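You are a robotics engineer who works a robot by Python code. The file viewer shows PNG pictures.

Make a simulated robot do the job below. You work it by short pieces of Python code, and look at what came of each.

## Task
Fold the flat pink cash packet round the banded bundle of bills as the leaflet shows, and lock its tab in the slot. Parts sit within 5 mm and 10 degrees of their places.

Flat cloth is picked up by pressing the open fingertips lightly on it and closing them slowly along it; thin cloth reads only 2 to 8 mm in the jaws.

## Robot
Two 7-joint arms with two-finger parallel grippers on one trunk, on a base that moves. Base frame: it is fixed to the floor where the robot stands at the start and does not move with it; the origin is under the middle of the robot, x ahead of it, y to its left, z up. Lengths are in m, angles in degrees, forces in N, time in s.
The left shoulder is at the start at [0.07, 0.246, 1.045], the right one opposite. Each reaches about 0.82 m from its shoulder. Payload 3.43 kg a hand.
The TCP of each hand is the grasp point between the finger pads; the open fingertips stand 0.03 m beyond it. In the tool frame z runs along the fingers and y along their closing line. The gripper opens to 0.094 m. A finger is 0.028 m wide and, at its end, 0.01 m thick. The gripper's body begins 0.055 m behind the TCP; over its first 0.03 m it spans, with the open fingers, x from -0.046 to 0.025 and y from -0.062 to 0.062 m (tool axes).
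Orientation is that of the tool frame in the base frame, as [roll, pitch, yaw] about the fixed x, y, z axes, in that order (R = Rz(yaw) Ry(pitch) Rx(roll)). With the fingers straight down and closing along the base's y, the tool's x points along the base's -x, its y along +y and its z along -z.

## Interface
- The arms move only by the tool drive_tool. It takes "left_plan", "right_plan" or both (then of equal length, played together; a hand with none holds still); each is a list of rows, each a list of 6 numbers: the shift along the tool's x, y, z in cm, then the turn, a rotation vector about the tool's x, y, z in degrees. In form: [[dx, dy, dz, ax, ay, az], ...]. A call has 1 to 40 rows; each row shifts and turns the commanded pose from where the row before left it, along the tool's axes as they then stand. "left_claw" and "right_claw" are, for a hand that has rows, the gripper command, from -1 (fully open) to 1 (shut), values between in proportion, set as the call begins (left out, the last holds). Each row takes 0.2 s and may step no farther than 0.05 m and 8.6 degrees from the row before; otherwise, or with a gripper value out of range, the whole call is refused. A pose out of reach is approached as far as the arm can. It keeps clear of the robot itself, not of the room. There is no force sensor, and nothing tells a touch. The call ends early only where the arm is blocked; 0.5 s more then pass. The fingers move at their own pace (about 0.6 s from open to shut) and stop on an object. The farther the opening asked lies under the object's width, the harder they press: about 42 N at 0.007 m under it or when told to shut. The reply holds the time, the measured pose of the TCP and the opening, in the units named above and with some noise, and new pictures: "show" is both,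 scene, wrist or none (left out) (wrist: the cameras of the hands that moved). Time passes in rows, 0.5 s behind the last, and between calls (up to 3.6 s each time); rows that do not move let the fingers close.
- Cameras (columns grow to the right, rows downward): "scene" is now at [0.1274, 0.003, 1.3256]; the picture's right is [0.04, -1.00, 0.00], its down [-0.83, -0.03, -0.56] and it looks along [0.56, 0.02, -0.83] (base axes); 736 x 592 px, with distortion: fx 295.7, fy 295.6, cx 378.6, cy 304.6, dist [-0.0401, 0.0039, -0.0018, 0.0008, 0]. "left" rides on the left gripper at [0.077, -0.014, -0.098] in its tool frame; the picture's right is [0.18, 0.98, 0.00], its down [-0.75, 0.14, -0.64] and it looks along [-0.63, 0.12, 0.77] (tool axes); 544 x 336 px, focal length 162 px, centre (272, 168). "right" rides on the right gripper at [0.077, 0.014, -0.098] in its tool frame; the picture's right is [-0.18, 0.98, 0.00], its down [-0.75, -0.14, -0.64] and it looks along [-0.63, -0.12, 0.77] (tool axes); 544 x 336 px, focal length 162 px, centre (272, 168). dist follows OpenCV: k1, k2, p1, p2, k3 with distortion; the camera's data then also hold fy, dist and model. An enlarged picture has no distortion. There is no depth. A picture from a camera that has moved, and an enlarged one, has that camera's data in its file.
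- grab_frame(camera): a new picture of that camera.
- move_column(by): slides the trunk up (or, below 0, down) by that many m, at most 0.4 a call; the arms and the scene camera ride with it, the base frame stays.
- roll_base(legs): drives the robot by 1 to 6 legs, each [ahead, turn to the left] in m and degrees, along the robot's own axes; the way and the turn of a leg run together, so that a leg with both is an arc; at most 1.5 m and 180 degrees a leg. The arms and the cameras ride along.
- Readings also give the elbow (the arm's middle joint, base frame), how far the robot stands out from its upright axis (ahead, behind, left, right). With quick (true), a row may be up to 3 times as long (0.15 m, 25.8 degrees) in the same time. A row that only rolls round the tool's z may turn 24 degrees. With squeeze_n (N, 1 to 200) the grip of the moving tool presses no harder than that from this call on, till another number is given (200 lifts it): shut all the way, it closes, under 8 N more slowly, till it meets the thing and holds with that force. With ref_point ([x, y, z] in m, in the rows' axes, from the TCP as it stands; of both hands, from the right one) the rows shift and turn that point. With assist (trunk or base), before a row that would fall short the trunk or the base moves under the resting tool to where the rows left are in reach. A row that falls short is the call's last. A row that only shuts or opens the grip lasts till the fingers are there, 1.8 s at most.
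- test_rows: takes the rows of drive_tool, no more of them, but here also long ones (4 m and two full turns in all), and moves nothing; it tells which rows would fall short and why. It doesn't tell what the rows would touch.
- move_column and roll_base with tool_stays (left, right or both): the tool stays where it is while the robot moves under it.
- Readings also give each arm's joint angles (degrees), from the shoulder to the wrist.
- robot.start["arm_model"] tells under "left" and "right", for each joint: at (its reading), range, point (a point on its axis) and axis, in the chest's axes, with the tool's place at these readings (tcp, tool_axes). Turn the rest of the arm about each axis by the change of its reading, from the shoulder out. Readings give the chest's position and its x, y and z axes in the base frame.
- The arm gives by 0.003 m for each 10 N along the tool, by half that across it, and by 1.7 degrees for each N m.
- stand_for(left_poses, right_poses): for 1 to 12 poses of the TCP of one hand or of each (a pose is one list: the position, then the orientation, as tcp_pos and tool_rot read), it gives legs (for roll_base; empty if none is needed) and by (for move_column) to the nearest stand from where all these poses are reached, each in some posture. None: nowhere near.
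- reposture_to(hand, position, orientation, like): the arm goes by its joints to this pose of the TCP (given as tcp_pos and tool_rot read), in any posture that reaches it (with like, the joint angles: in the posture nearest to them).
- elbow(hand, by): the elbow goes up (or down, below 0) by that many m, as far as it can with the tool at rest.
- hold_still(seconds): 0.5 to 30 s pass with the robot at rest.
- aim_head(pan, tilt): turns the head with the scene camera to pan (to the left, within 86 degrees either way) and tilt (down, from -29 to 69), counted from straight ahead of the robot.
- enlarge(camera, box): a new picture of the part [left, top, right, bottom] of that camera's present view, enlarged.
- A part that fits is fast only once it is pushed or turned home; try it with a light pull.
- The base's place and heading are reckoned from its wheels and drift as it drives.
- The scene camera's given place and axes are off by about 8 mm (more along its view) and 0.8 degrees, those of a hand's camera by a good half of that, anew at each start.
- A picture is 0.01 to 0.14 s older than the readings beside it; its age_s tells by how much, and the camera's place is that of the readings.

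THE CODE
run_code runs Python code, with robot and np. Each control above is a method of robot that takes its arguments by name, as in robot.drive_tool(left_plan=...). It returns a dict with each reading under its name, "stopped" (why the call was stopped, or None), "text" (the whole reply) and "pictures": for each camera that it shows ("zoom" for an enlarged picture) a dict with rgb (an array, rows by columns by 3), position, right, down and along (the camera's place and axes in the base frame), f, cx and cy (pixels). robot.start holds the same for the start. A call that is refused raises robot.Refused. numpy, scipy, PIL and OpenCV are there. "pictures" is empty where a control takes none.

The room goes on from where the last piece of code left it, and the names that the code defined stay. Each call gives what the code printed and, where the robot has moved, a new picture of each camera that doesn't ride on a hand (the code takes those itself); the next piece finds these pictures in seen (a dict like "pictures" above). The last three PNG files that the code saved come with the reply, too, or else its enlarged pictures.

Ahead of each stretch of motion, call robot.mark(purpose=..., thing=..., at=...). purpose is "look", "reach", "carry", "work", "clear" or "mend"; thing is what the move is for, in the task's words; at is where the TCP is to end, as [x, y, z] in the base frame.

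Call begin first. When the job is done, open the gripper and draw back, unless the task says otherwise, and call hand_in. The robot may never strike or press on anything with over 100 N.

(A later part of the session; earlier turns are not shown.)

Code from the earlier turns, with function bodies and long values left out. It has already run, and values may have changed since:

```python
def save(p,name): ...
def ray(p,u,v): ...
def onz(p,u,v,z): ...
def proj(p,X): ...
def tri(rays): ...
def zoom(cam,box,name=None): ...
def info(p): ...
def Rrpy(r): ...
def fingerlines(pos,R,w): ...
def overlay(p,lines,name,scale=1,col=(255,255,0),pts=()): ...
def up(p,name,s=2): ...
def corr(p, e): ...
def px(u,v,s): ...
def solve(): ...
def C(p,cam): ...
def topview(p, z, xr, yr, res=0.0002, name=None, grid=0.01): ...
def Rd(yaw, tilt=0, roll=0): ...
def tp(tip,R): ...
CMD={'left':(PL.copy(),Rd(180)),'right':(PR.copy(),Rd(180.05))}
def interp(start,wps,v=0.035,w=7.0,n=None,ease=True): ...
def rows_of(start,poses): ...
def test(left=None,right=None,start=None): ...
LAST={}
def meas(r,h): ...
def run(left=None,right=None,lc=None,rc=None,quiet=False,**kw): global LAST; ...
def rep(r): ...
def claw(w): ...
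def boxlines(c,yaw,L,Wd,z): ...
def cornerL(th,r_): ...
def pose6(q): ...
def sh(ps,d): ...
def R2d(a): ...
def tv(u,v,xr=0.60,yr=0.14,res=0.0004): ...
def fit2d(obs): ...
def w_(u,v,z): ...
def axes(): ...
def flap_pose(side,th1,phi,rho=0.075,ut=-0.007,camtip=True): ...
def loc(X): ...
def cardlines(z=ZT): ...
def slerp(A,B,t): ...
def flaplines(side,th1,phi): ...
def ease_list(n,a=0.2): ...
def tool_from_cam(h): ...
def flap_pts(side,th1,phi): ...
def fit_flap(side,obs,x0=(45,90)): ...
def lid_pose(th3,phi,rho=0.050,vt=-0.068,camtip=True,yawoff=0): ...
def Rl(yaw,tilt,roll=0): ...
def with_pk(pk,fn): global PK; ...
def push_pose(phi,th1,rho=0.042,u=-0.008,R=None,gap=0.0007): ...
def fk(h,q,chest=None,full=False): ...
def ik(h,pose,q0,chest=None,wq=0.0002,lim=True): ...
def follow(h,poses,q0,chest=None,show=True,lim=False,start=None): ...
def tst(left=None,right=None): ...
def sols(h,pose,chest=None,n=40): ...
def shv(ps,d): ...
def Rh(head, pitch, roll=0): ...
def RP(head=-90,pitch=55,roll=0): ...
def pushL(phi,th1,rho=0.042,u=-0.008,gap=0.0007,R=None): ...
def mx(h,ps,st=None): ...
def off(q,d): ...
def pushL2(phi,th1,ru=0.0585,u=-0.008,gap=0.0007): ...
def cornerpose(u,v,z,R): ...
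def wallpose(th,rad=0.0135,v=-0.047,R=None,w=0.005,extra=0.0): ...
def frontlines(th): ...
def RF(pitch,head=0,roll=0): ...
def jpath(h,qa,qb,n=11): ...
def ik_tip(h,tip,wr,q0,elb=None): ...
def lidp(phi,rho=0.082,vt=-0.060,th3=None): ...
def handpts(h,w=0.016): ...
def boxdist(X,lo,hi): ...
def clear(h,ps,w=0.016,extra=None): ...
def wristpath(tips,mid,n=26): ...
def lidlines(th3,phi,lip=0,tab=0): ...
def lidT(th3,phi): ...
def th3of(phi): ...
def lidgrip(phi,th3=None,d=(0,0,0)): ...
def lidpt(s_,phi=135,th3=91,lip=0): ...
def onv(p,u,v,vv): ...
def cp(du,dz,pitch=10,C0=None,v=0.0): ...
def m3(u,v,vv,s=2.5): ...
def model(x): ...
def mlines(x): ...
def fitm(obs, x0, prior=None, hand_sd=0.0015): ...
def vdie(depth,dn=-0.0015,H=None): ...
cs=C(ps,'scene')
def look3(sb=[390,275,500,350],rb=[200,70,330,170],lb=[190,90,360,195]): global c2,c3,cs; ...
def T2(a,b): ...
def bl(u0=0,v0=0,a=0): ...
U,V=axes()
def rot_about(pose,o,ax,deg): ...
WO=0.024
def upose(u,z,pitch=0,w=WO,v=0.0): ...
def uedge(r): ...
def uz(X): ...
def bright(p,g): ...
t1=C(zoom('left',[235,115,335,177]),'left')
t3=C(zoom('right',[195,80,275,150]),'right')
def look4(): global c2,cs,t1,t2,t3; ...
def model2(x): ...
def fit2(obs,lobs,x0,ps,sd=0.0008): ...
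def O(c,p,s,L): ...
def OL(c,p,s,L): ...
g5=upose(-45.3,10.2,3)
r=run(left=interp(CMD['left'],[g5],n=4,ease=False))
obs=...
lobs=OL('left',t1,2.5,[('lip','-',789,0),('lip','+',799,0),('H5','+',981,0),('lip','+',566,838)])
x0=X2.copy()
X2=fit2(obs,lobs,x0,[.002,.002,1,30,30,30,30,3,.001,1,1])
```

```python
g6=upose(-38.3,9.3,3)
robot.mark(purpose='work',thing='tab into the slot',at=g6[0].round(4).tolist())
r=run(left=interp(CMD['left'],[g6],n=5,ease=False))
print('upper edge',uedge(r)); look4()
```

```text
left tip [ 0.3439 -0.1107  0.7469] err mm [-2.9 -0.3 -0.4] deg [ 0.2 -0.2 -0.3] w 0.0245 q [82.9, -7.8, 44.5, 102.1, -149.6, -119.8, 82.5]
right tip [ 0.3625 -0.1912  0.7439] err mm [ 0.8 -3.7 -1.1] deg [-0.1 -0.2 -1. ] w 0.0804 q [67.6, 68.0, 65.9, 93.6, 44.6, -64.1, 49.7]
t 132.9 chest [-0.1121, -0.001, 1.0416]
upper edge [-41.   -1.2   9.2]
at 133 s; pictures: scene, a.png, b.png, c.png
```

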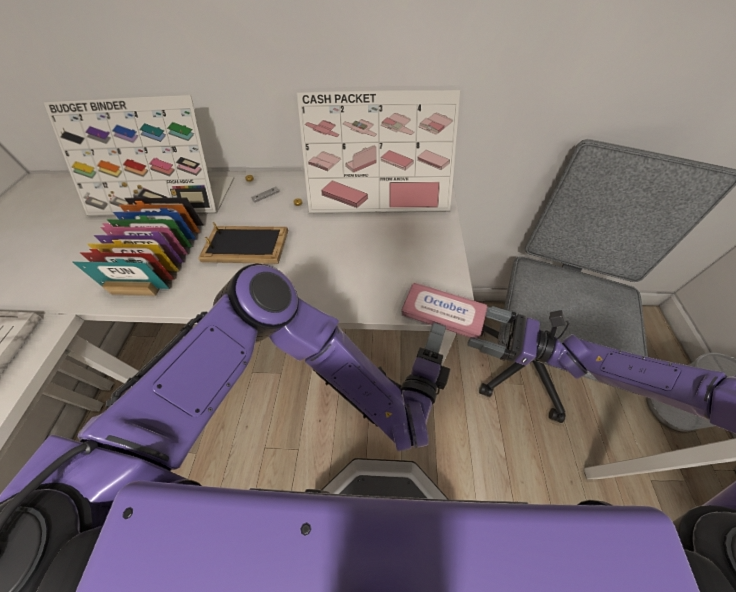

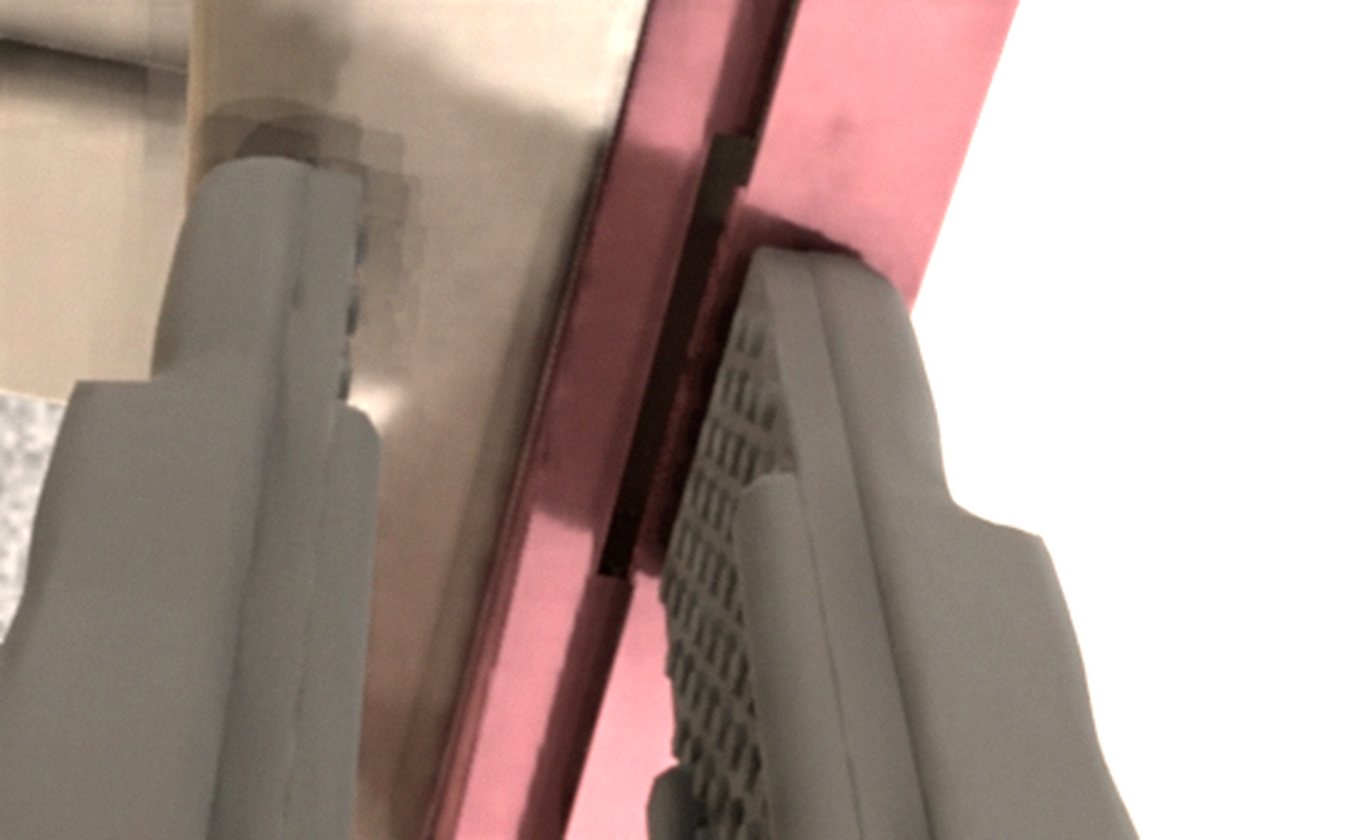

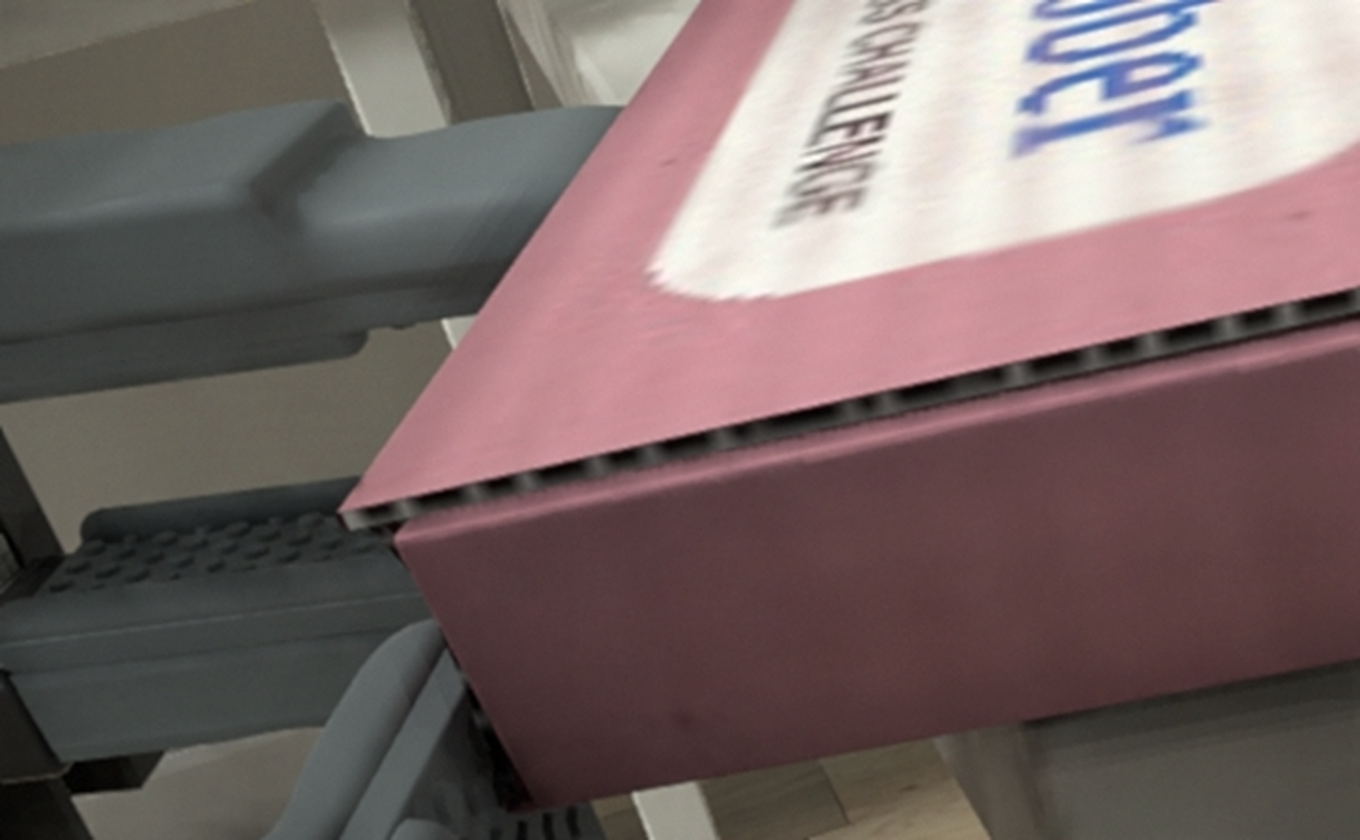

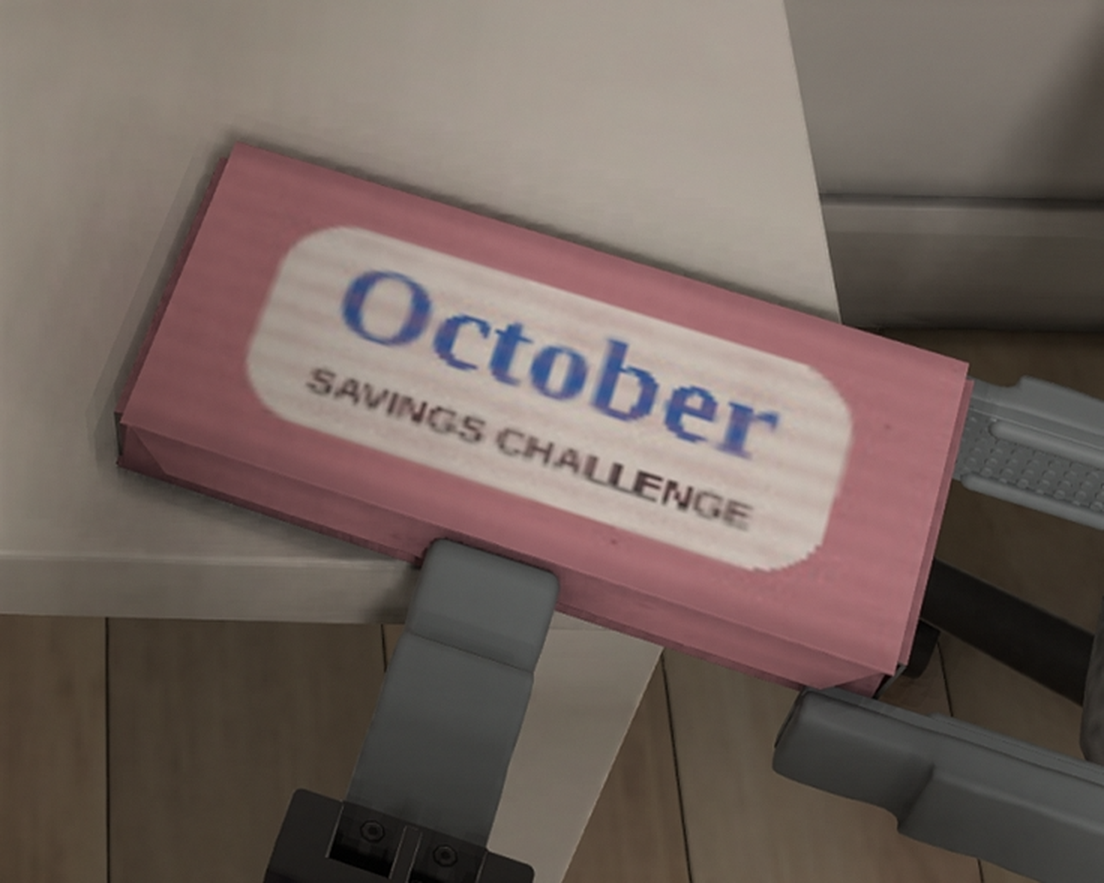

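```python
obs=O('scene',cs,1.5,[('H4L+',236,144),('H4R+',968,363),('H5L+',123,421),('lipL+',165,474),('lipR+',821,689),('H5R+',896,674),('FL',118,465)])
obs+=O('right',t3,2.5,[('H5R+',342,508),('H5R-',351,531),('FR',522,806)])
obs+=O('left',t1,2.5,[('slotBL+',712,135),('slotBR+',597,573),('H6L+',739,187),('H6R+',632,580)])
lobs=OL('left',t1,2.5,[('lip','+',798,0),('H5','+',1018,0),('lip','+',566,838)])
x0=X2.copy(); x0[5]=85
X2=fit2(obs,lobs,x0,[.002,.002,1,30,30,30,2,3,.001,1,1])
print(uedge(LAST))
z1=C(zoom('left',[250,20,350,82]),'left'); up(bright(z1,2.0),'a.png',2.5)
z2=C(zoom('scene',[455,320,495,350]),'scene'); up(bright(z2,1.5),'b.png',1.5)
```

```text
fit [ 0.3868 -0.1242] yaw,th3,phi,lip,tab,wall [-19.1  89.4 180.6  84.3 102.3  89.4] dz 0.7 tilt [-1.2  0.2] shifts [-0.7 -0.  -0.7  0.7  0.3  0.4  0.2 -0.4  0.5]
res [-0.3 -0.1  0.5  0.2 -0.7  0.2  0.4  0.9  0.1  0.2  0.1 -1.1 -0.1 -1.1
 -0.1  0.1  0.3 -0.3 -0.5  0.5 -0.1 -0.4 -0.1  0.3 -1.2 -0.4 -1.3 -0.4
 -0.   1.2  0.5]
H4C [42.9 23.5]; H5C [-39.1  20.9]; H6C [-40.   8.]; tabC [-32.1   9.1]; wallC [-36.9  19.6]; slotTC+ [-37.3  10.8]; slotBC+ [-37.2   5.4]; FC [-36.3  -0.1]; 
[-41.   -1.2   9.2]
at 133 s; pictures: a.png, b.png
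```

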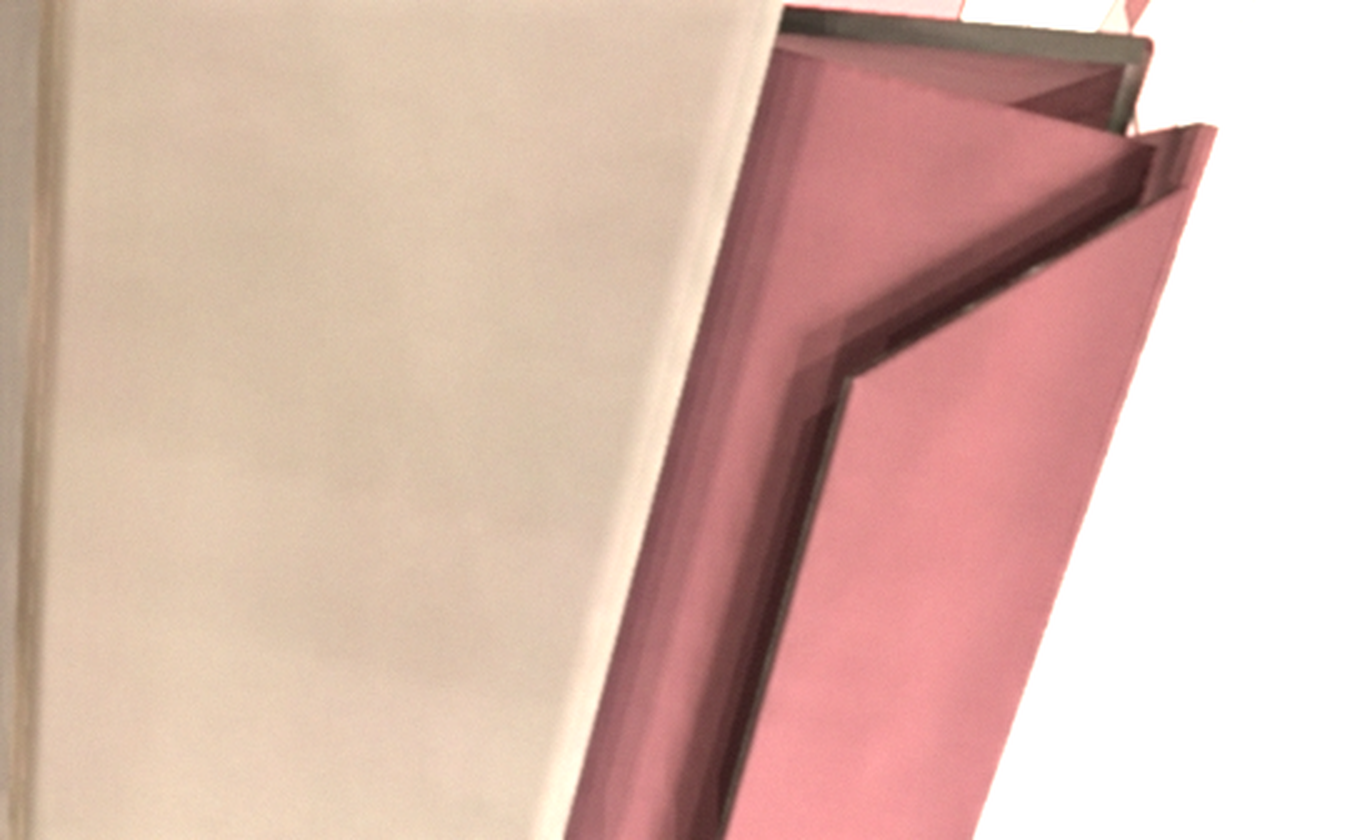

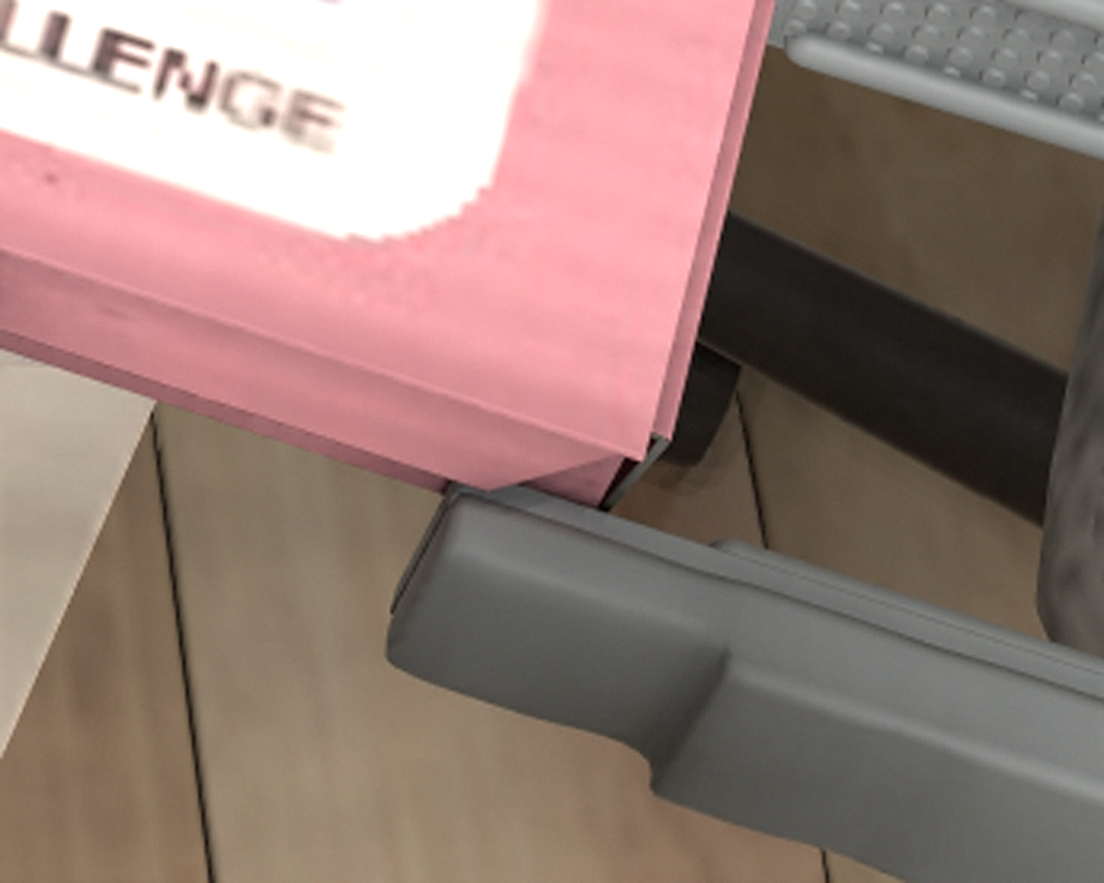

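```python
g7=upose(-36.8,9.3,3); r7=off(CMD['right'],-0.0035*U)
robot.mark(purpose='work',thing='tab into the slot',at=g7[0].round(4).tolist())
r=run(left=interp(CMD['left'],[g7],n=3,ease=False),right=interp(CMD['right'],[r7],n=3,ease=False))
print('upper edge',uedge(r)); look4()
```

```text
left tip [ 0.344  -0.1105  0.7467] err mm [-4.2  0.4 -0.5] deg [ 0.1 -0.3 -0.4] w 0.0245 q [82.9, -7.8, 44.4, 102.1, -149.7, -119.8, 82.6]
right tip [ 0.3616 -0.1901  0.7433] err mm [ 3.3 -3.7 -1.7] deg [-0.1 -0.  -1.6] w 0.0804 q [67.4, 68.5, 66.0, 94.4, 45.0, -63.3, 48.7]
t 133.9 chest [-0.112, -0.0011, 1.0416]
upper edge [-40.9  -1.    9. ]
at 134 s; pictures: scene, a.png, b.png, c.png
```

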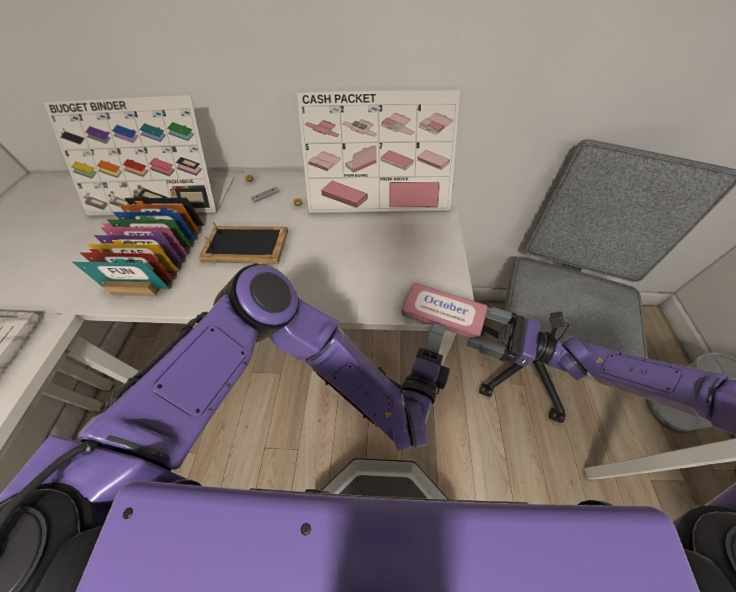

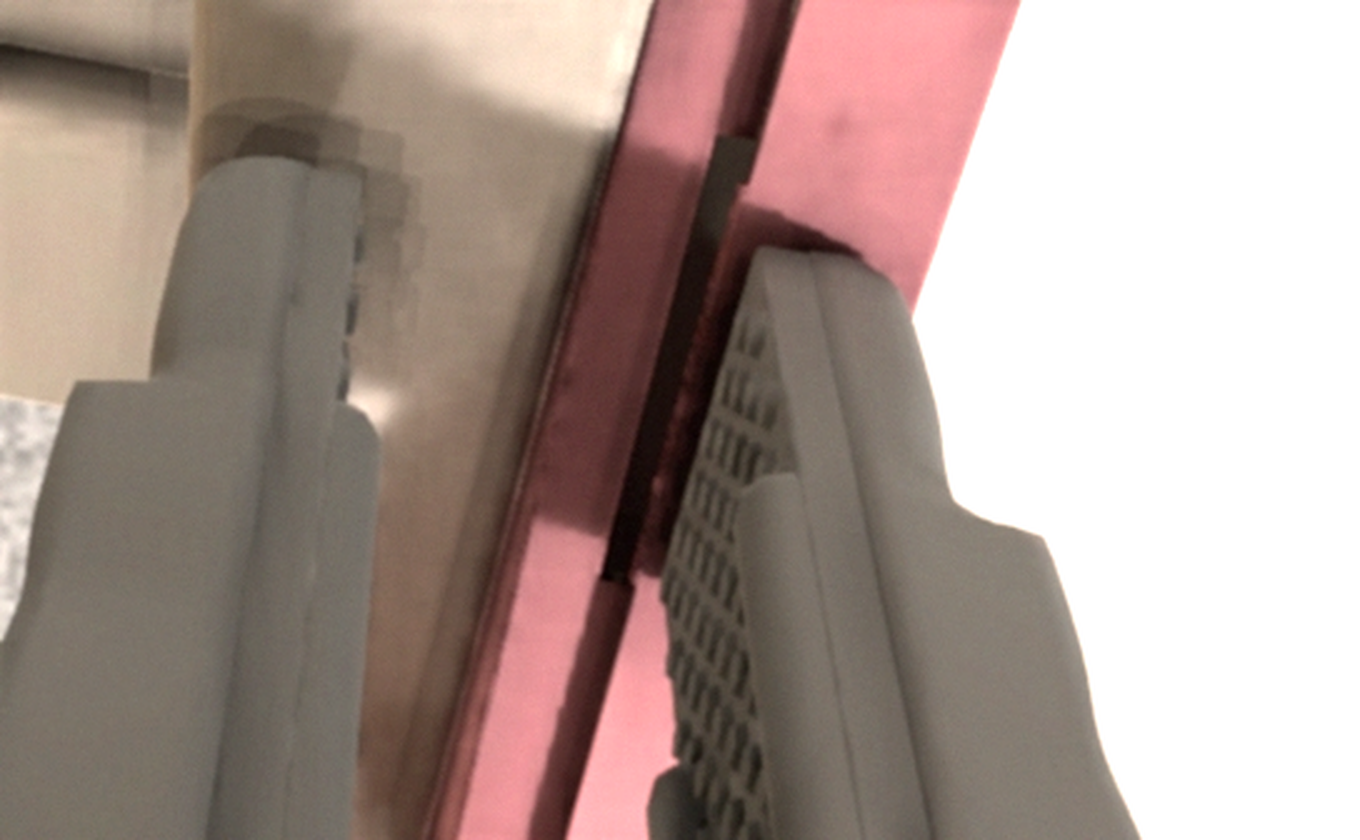

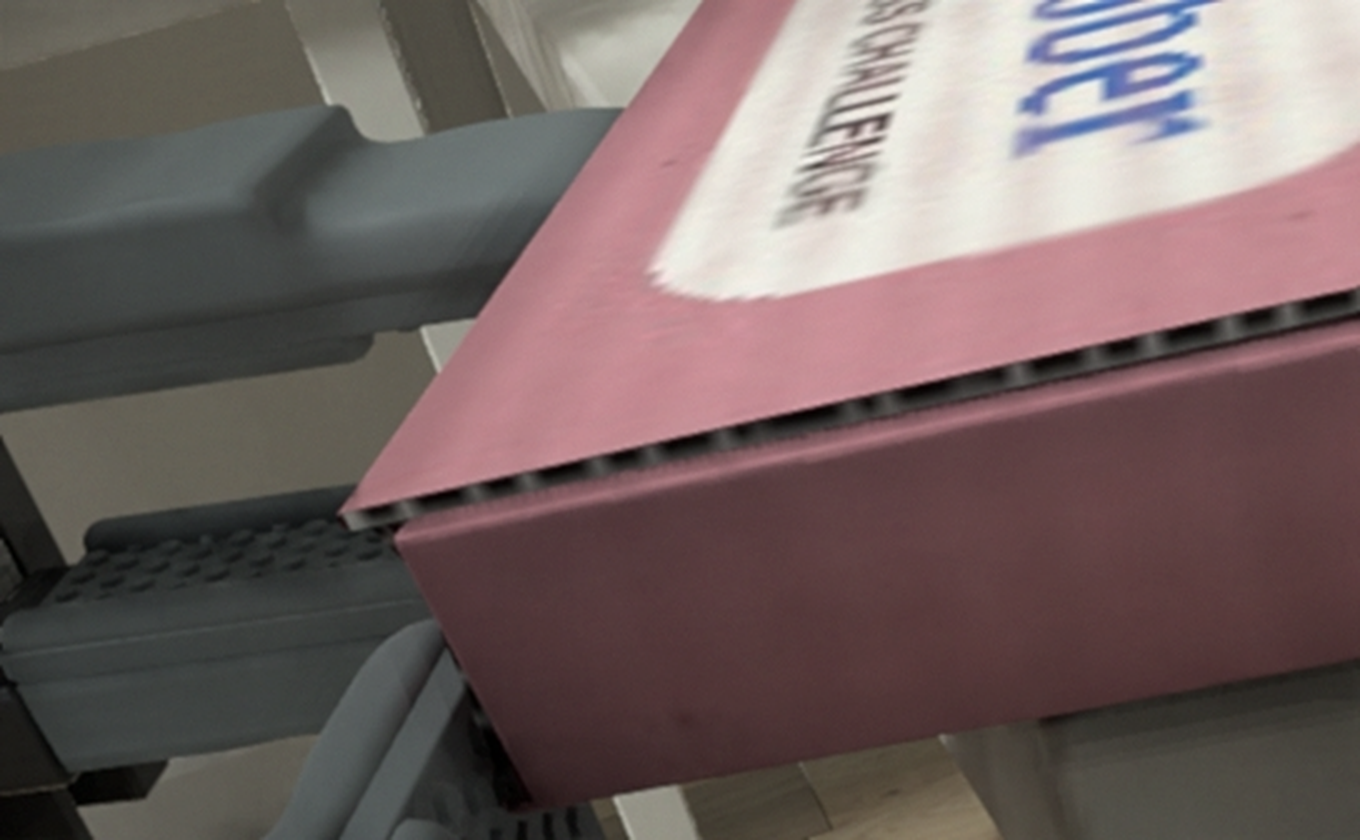

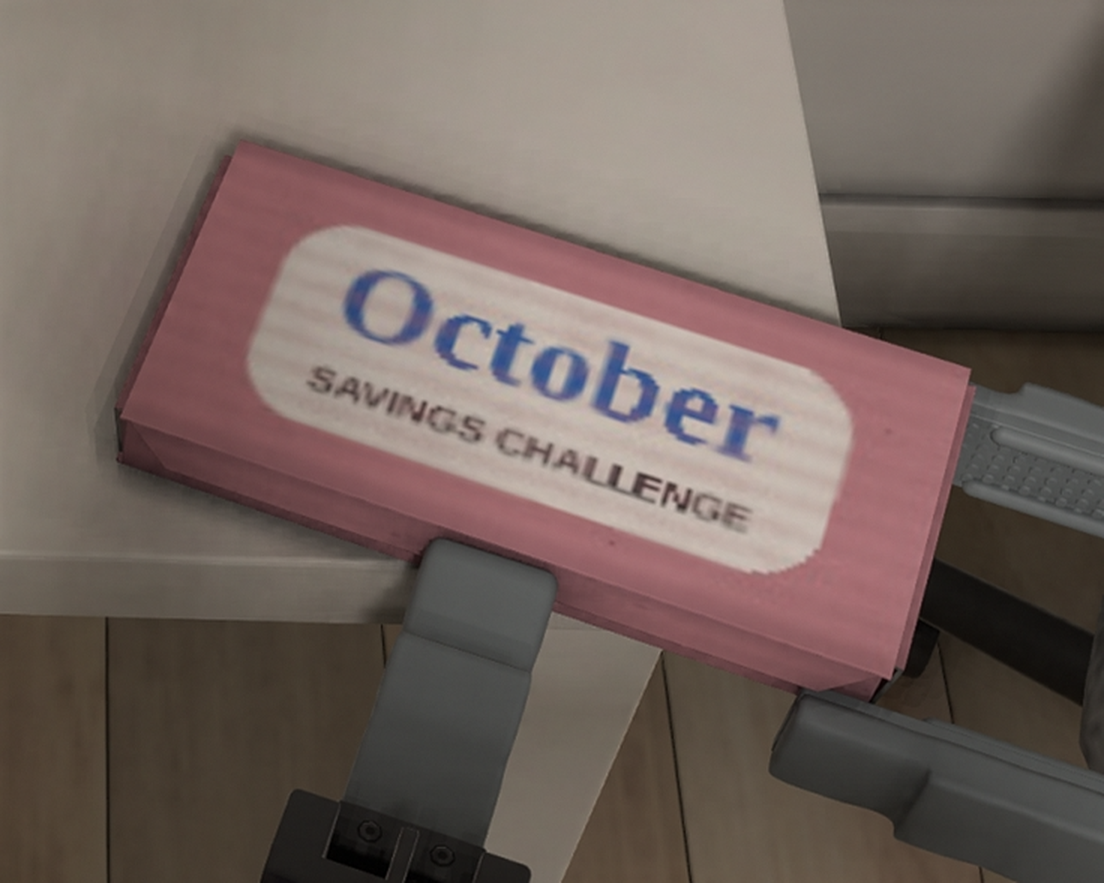

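```python
g8=upose(-39.8,9.3,-5); r8=off(CMD['right'],-0.003*U)
pl_=interp(CMD['left'],[g8],n=5); pr_=interp(CMD['right'],[r8],n=5)
print(tst(left=pl_,right=pr_),clear('left',pl_,WO)[0])
robot.mark(purpose='work',thing='tab into the slot',at=g8[0].round(4).tolist())
r=run(left=pl_,right=pr_)
print('upper edge',uedge(r)); look4()
```

```text
every row is in reach [0. 0. 0. 0. 0.]
left tip [ 0.3442 -0.1102  0.7469] err mm [-2.8  0.3 -0.4] deg [ 0.2 -0.3 -0.2] w 0.0246 q [79.0, -10.4, 40.7, 96.2, -151.3, -128.1, 89.7]
right tip [ 0.3584 -0.1874  0.7446] err mm [ 3.  -1.9 -0.4] deg [-0.2 -0.2 -1.3] w 0.0805 q [67.2, 68.4, 65.8, 94.7, 45.0, -63.3, 48.3]
t 135.8 chest [-0.1117, -0.0001, 1.0426]
upper edge [-42.6  -0.7   9.2]
at 136 s; pictures: scene, a.png, b.png, c.png
```

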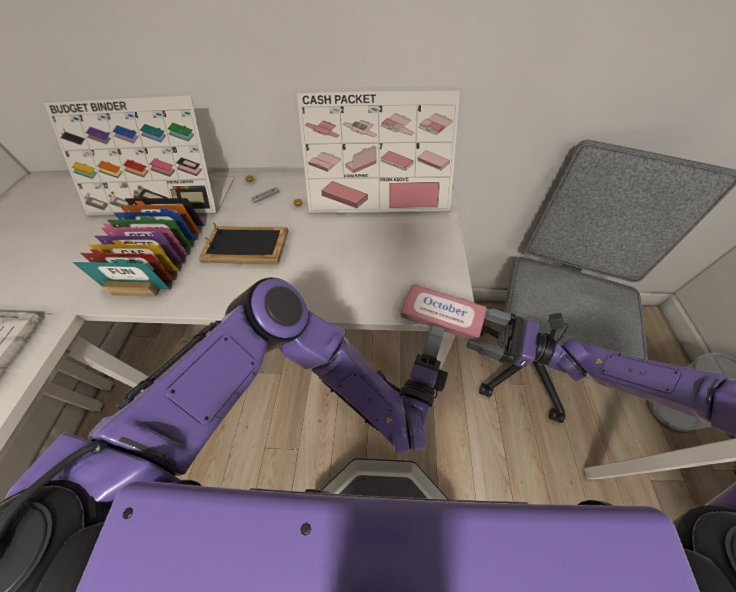

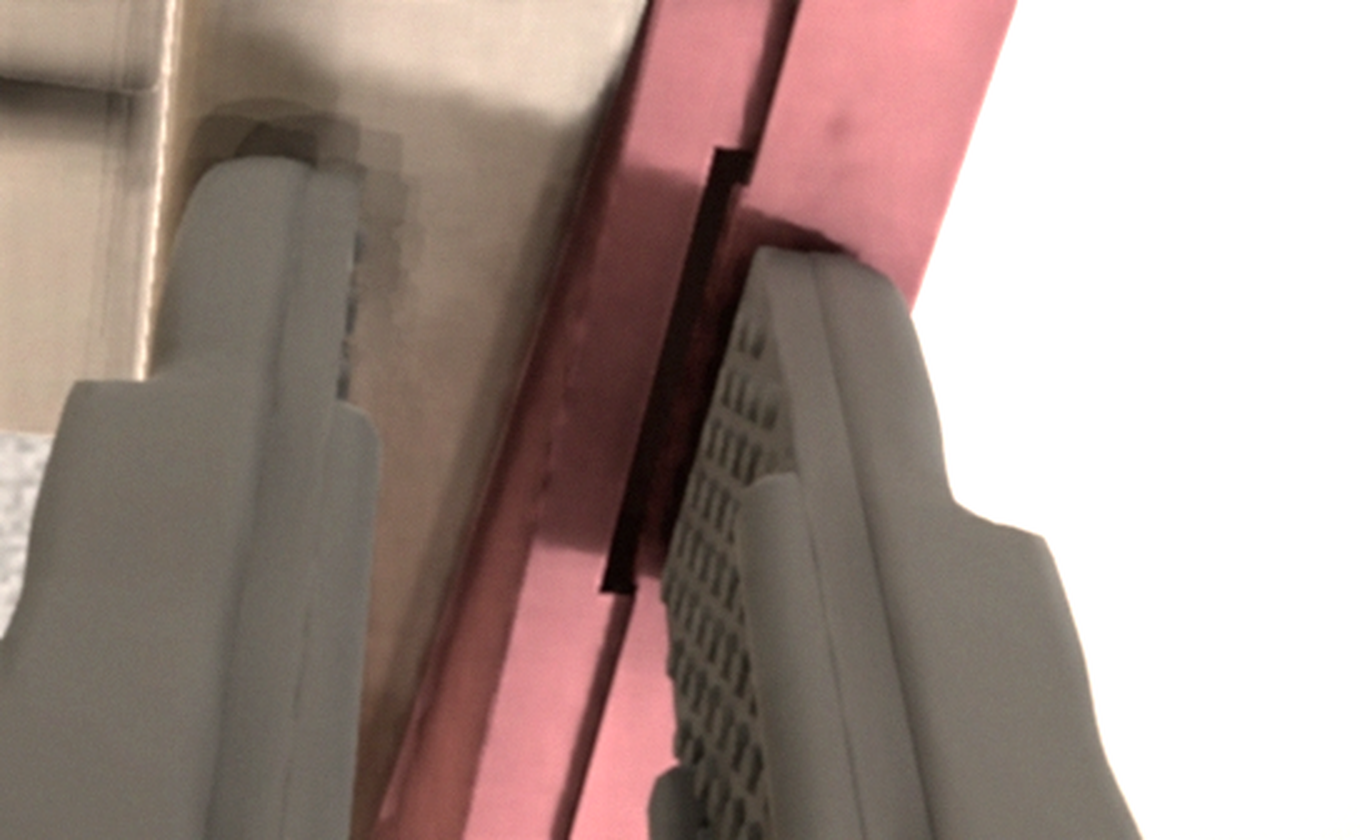

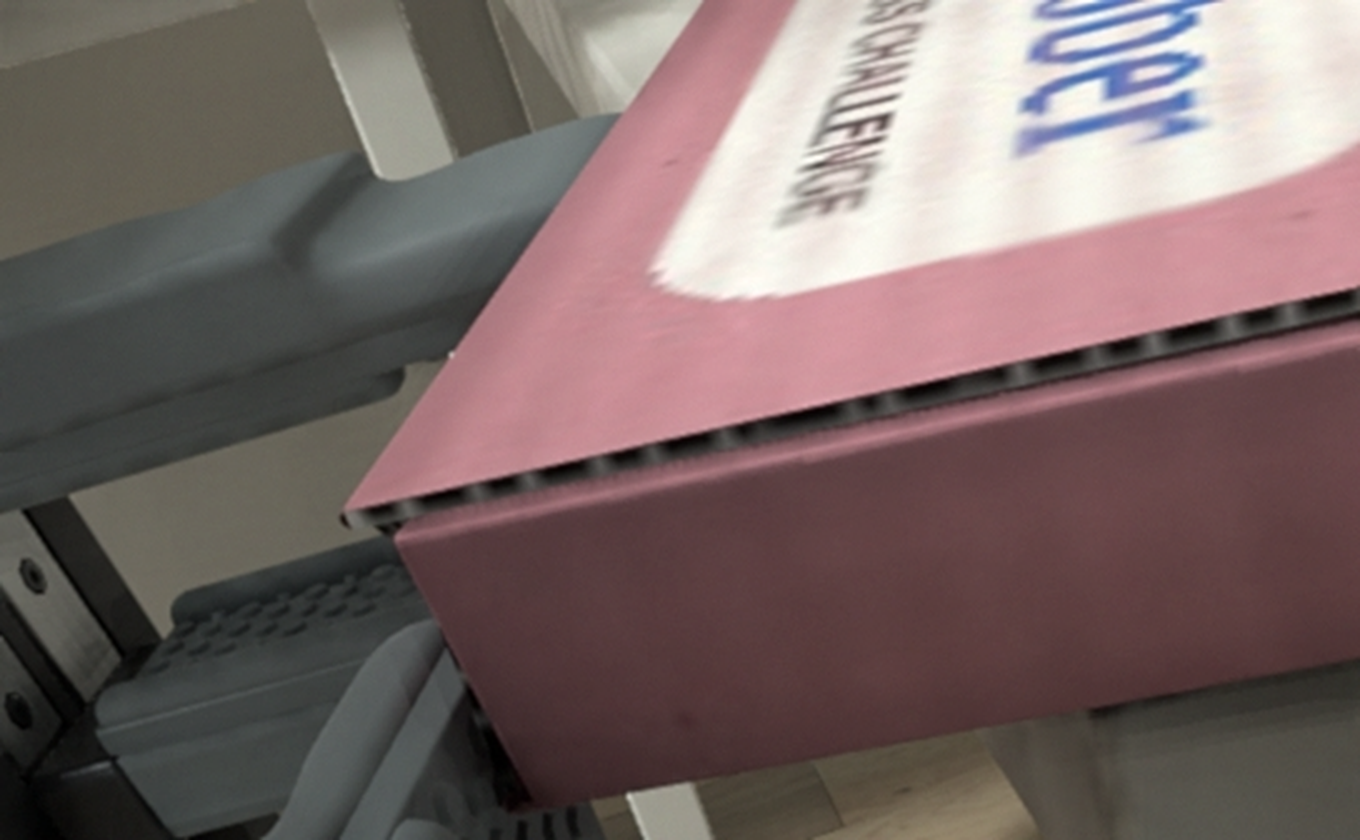

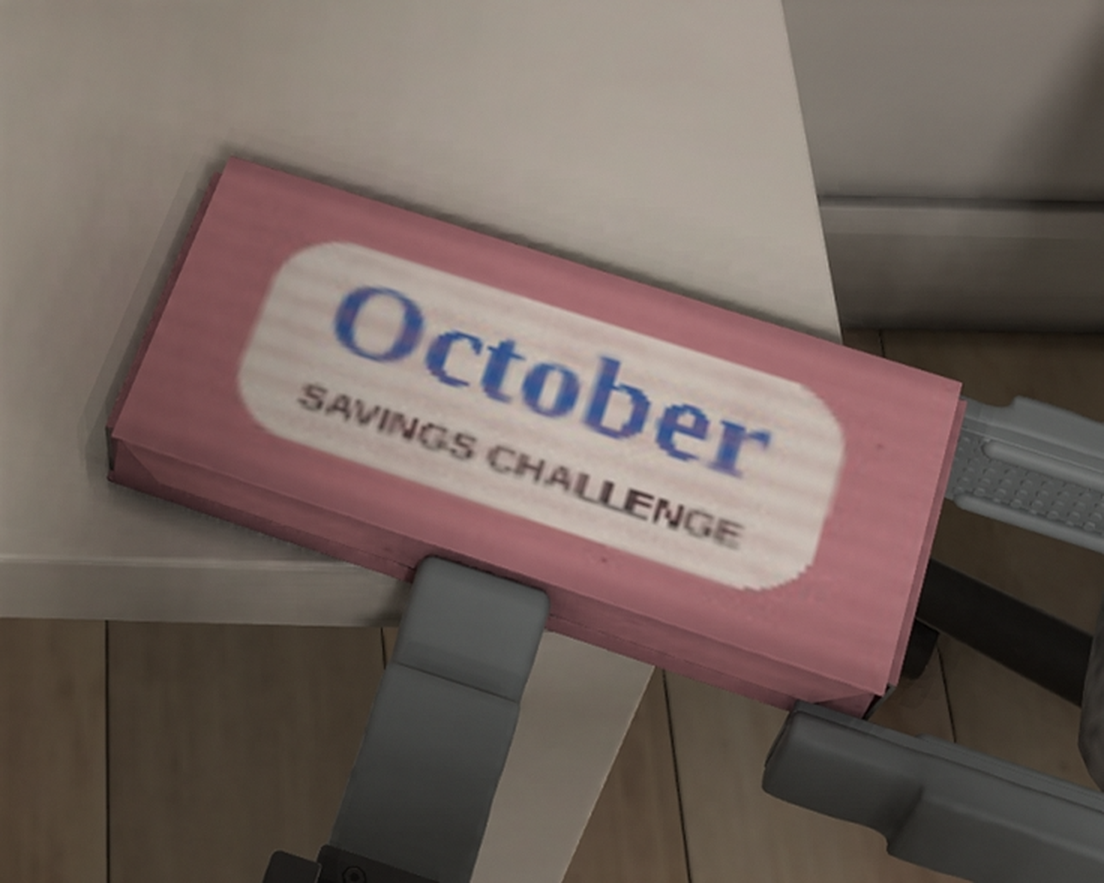

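```python
g9=upose(-46.0,9.3,-5); r9=off(CMD['right'],0.005*U)
robot.mark(purpose='clear',thing='lip of the cash packet',at=g9[0].round(4).tolist())
r=run(left=interp(CMD['left'],[g9],n=4),right=interp(CMD['right'],[r9],n=4))
print('upper edge',uedge(r)); look4()
```

```text
left tip [ 0.34  -0.109  0.747] err mm [-1.2 -0.5 -0.3] deg [ 0.3 -0.2  0.2] w 0.0245 q [78.7, -10.1, 41.1, 96.9, -150.9, -128.9, 89.6]
right tip [ 0.3599 -0.1898  0.7446] err mm [-0.3 -2.8 -0.4] deg [-0.2 -0.3  0. ] w 0.0805 q [67.7, 67.7, 65.6, 93.4, 44.2, -64.8, 50.0]
t 137.2 chest [-0.1117, -0.0001, 1.0426]
upper edge [-47.   -0.9   9.2]
at 137 s; pictures: scene, a.png, b.png, c.png
```

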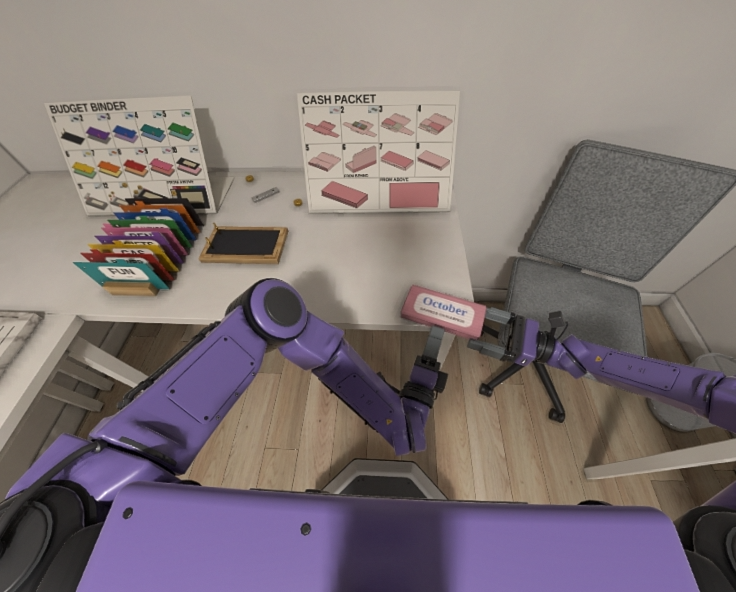

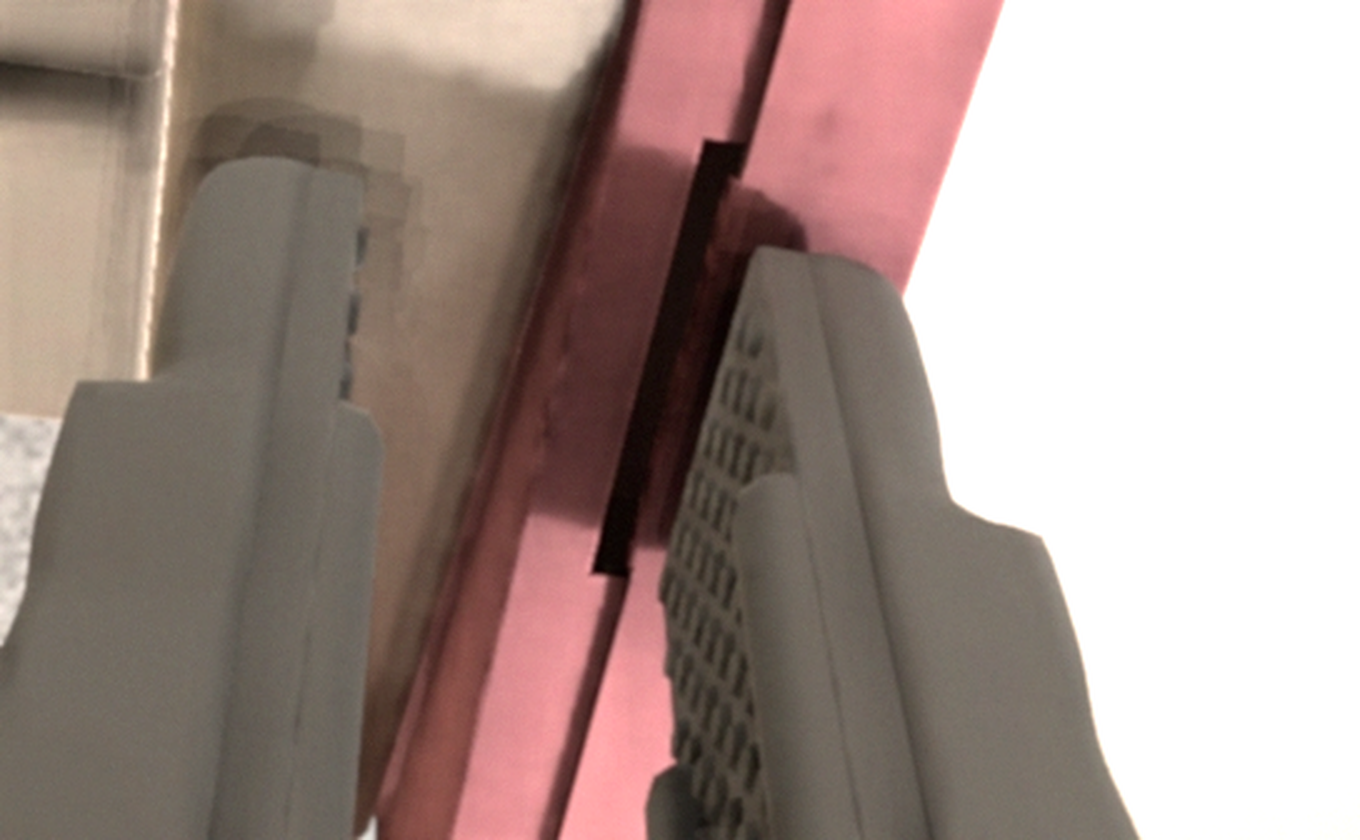

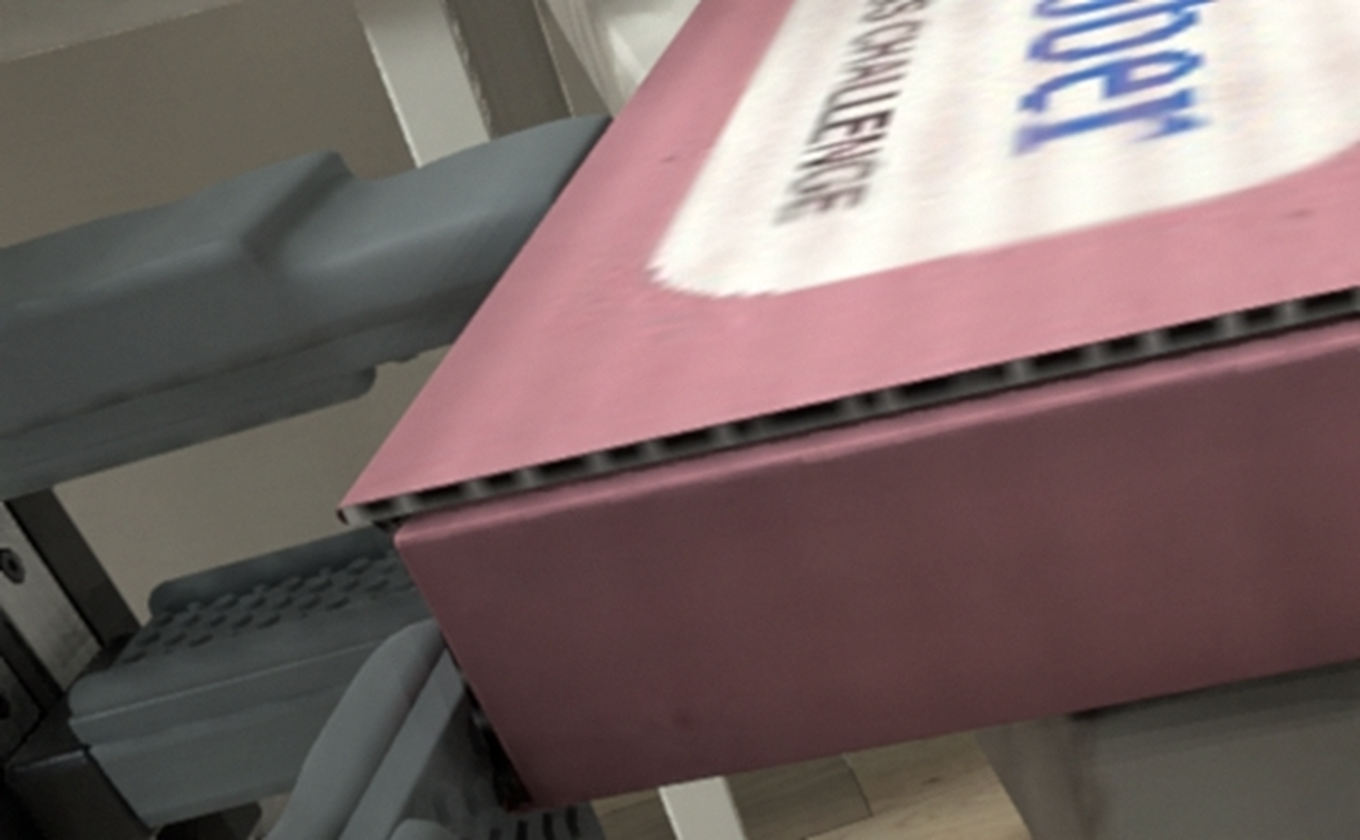

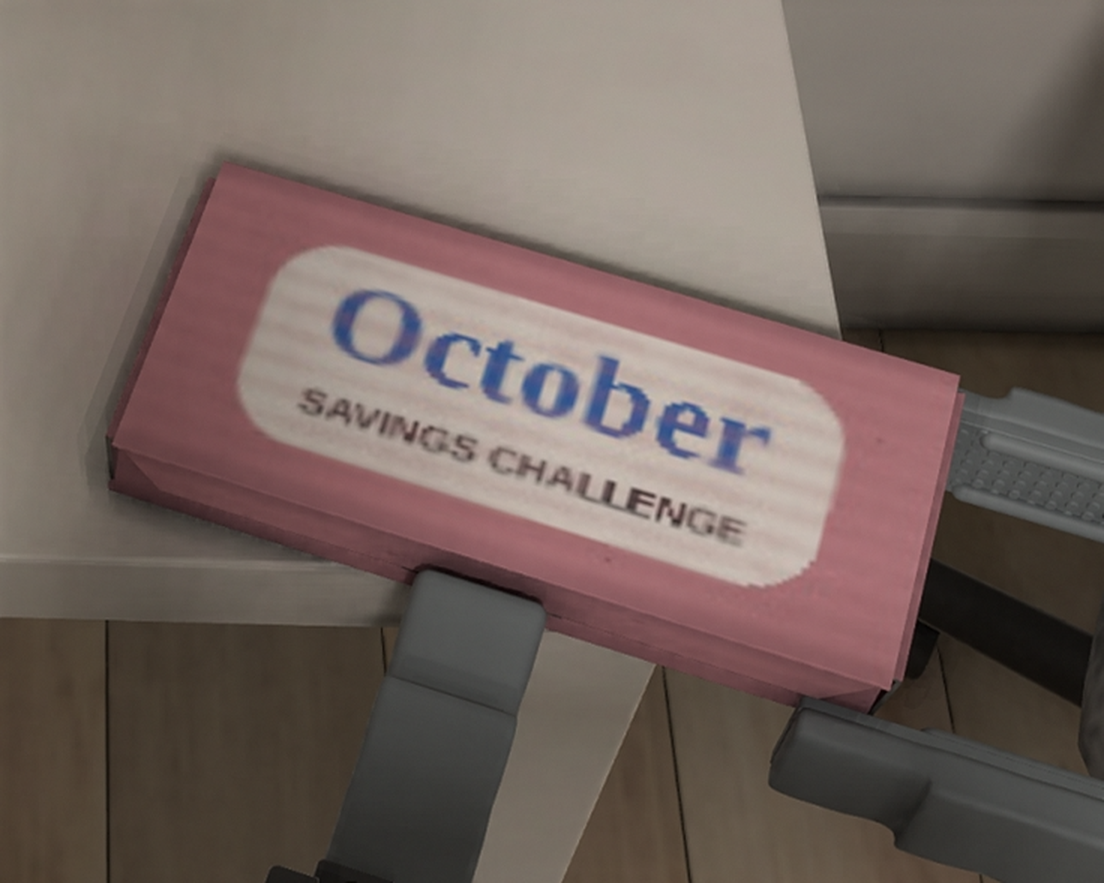

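```python
obs=O('scene',cs,1.5,[('H4L+',223,163),('H4R+',959,375),('H5L+',113,445),('lipL+',155,496),('lipR+',816,700),('H5R+',890,690),('FL',111,488)])
obs+=O('right',t3,2.5,[('H5R+',342,504),('H5R-',351,527),('FR',522,806)])
obs+=O('left',t1,2.5,[('slotBL+',704,140),('slotBR+',591,573),('H6L+',730,178),('H6R+',629,568)])
lobs=OL('left',t1,2.5,[('lip','+',792,0),('H5','+',1003,0),('lip','+',559,838)])
x0=X2.copy(); x0[5]=92
X2=fit2(obs,lobs,x0,[.004,.004,1,30,30,30,2,3,.001,1,1]); PK=np.array(X2[:3]); U,V=axes()
z1=C(zoom('scene',[395,285,435,330]),'scene'); up(bright(z1,1.7),'a.png',1.5)
z2=C(zoom('scene',[465,305,505,350]),'scene'); up(bright(z2,1.5),'b.png',1.5)
z3=C(zoom('left',[270,5,370,67]),'left'); up(bright(z3,1.8),'c.png',2.5)
```

```text
fit [ 0.3826 -0.1227] yaw,th3,phi,lip,tab,wall [-18.3  89.  180.6  88.7 102.3  88.5] dz 0.6 tilt [-1.7  0.2] shifts [-0.4  0.6 -0.5  0.6  0.2  0.8 -0.4 -0.8 -0.3]
res [-0.4  0.   0.1  0.2 -0.4  0.3  1.7 -0.1  0.3  0.9  0.3 -1.  -1.1 -0.8
 -0.1  0.4  0.3  0.1 -0.5 -0.1 -0.2 -0.6 -0.1 -0.1 -0.5  0.3 -1.3 -0.6
 -0.3  0.8  1.1]
H4C [38.3 23.8]; H5C [-43.6  20.6]; H6C [-43.4   7.6]; tabC [-35.6   9.4]; wallC [-41.9  19.2]; slotTC+ [-42.1  10.4]; slotBC+ [-41.8   4.9]; FC [-40.8  -0.5];
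at 137 s; pictures: a.png, b.png, c.png
```

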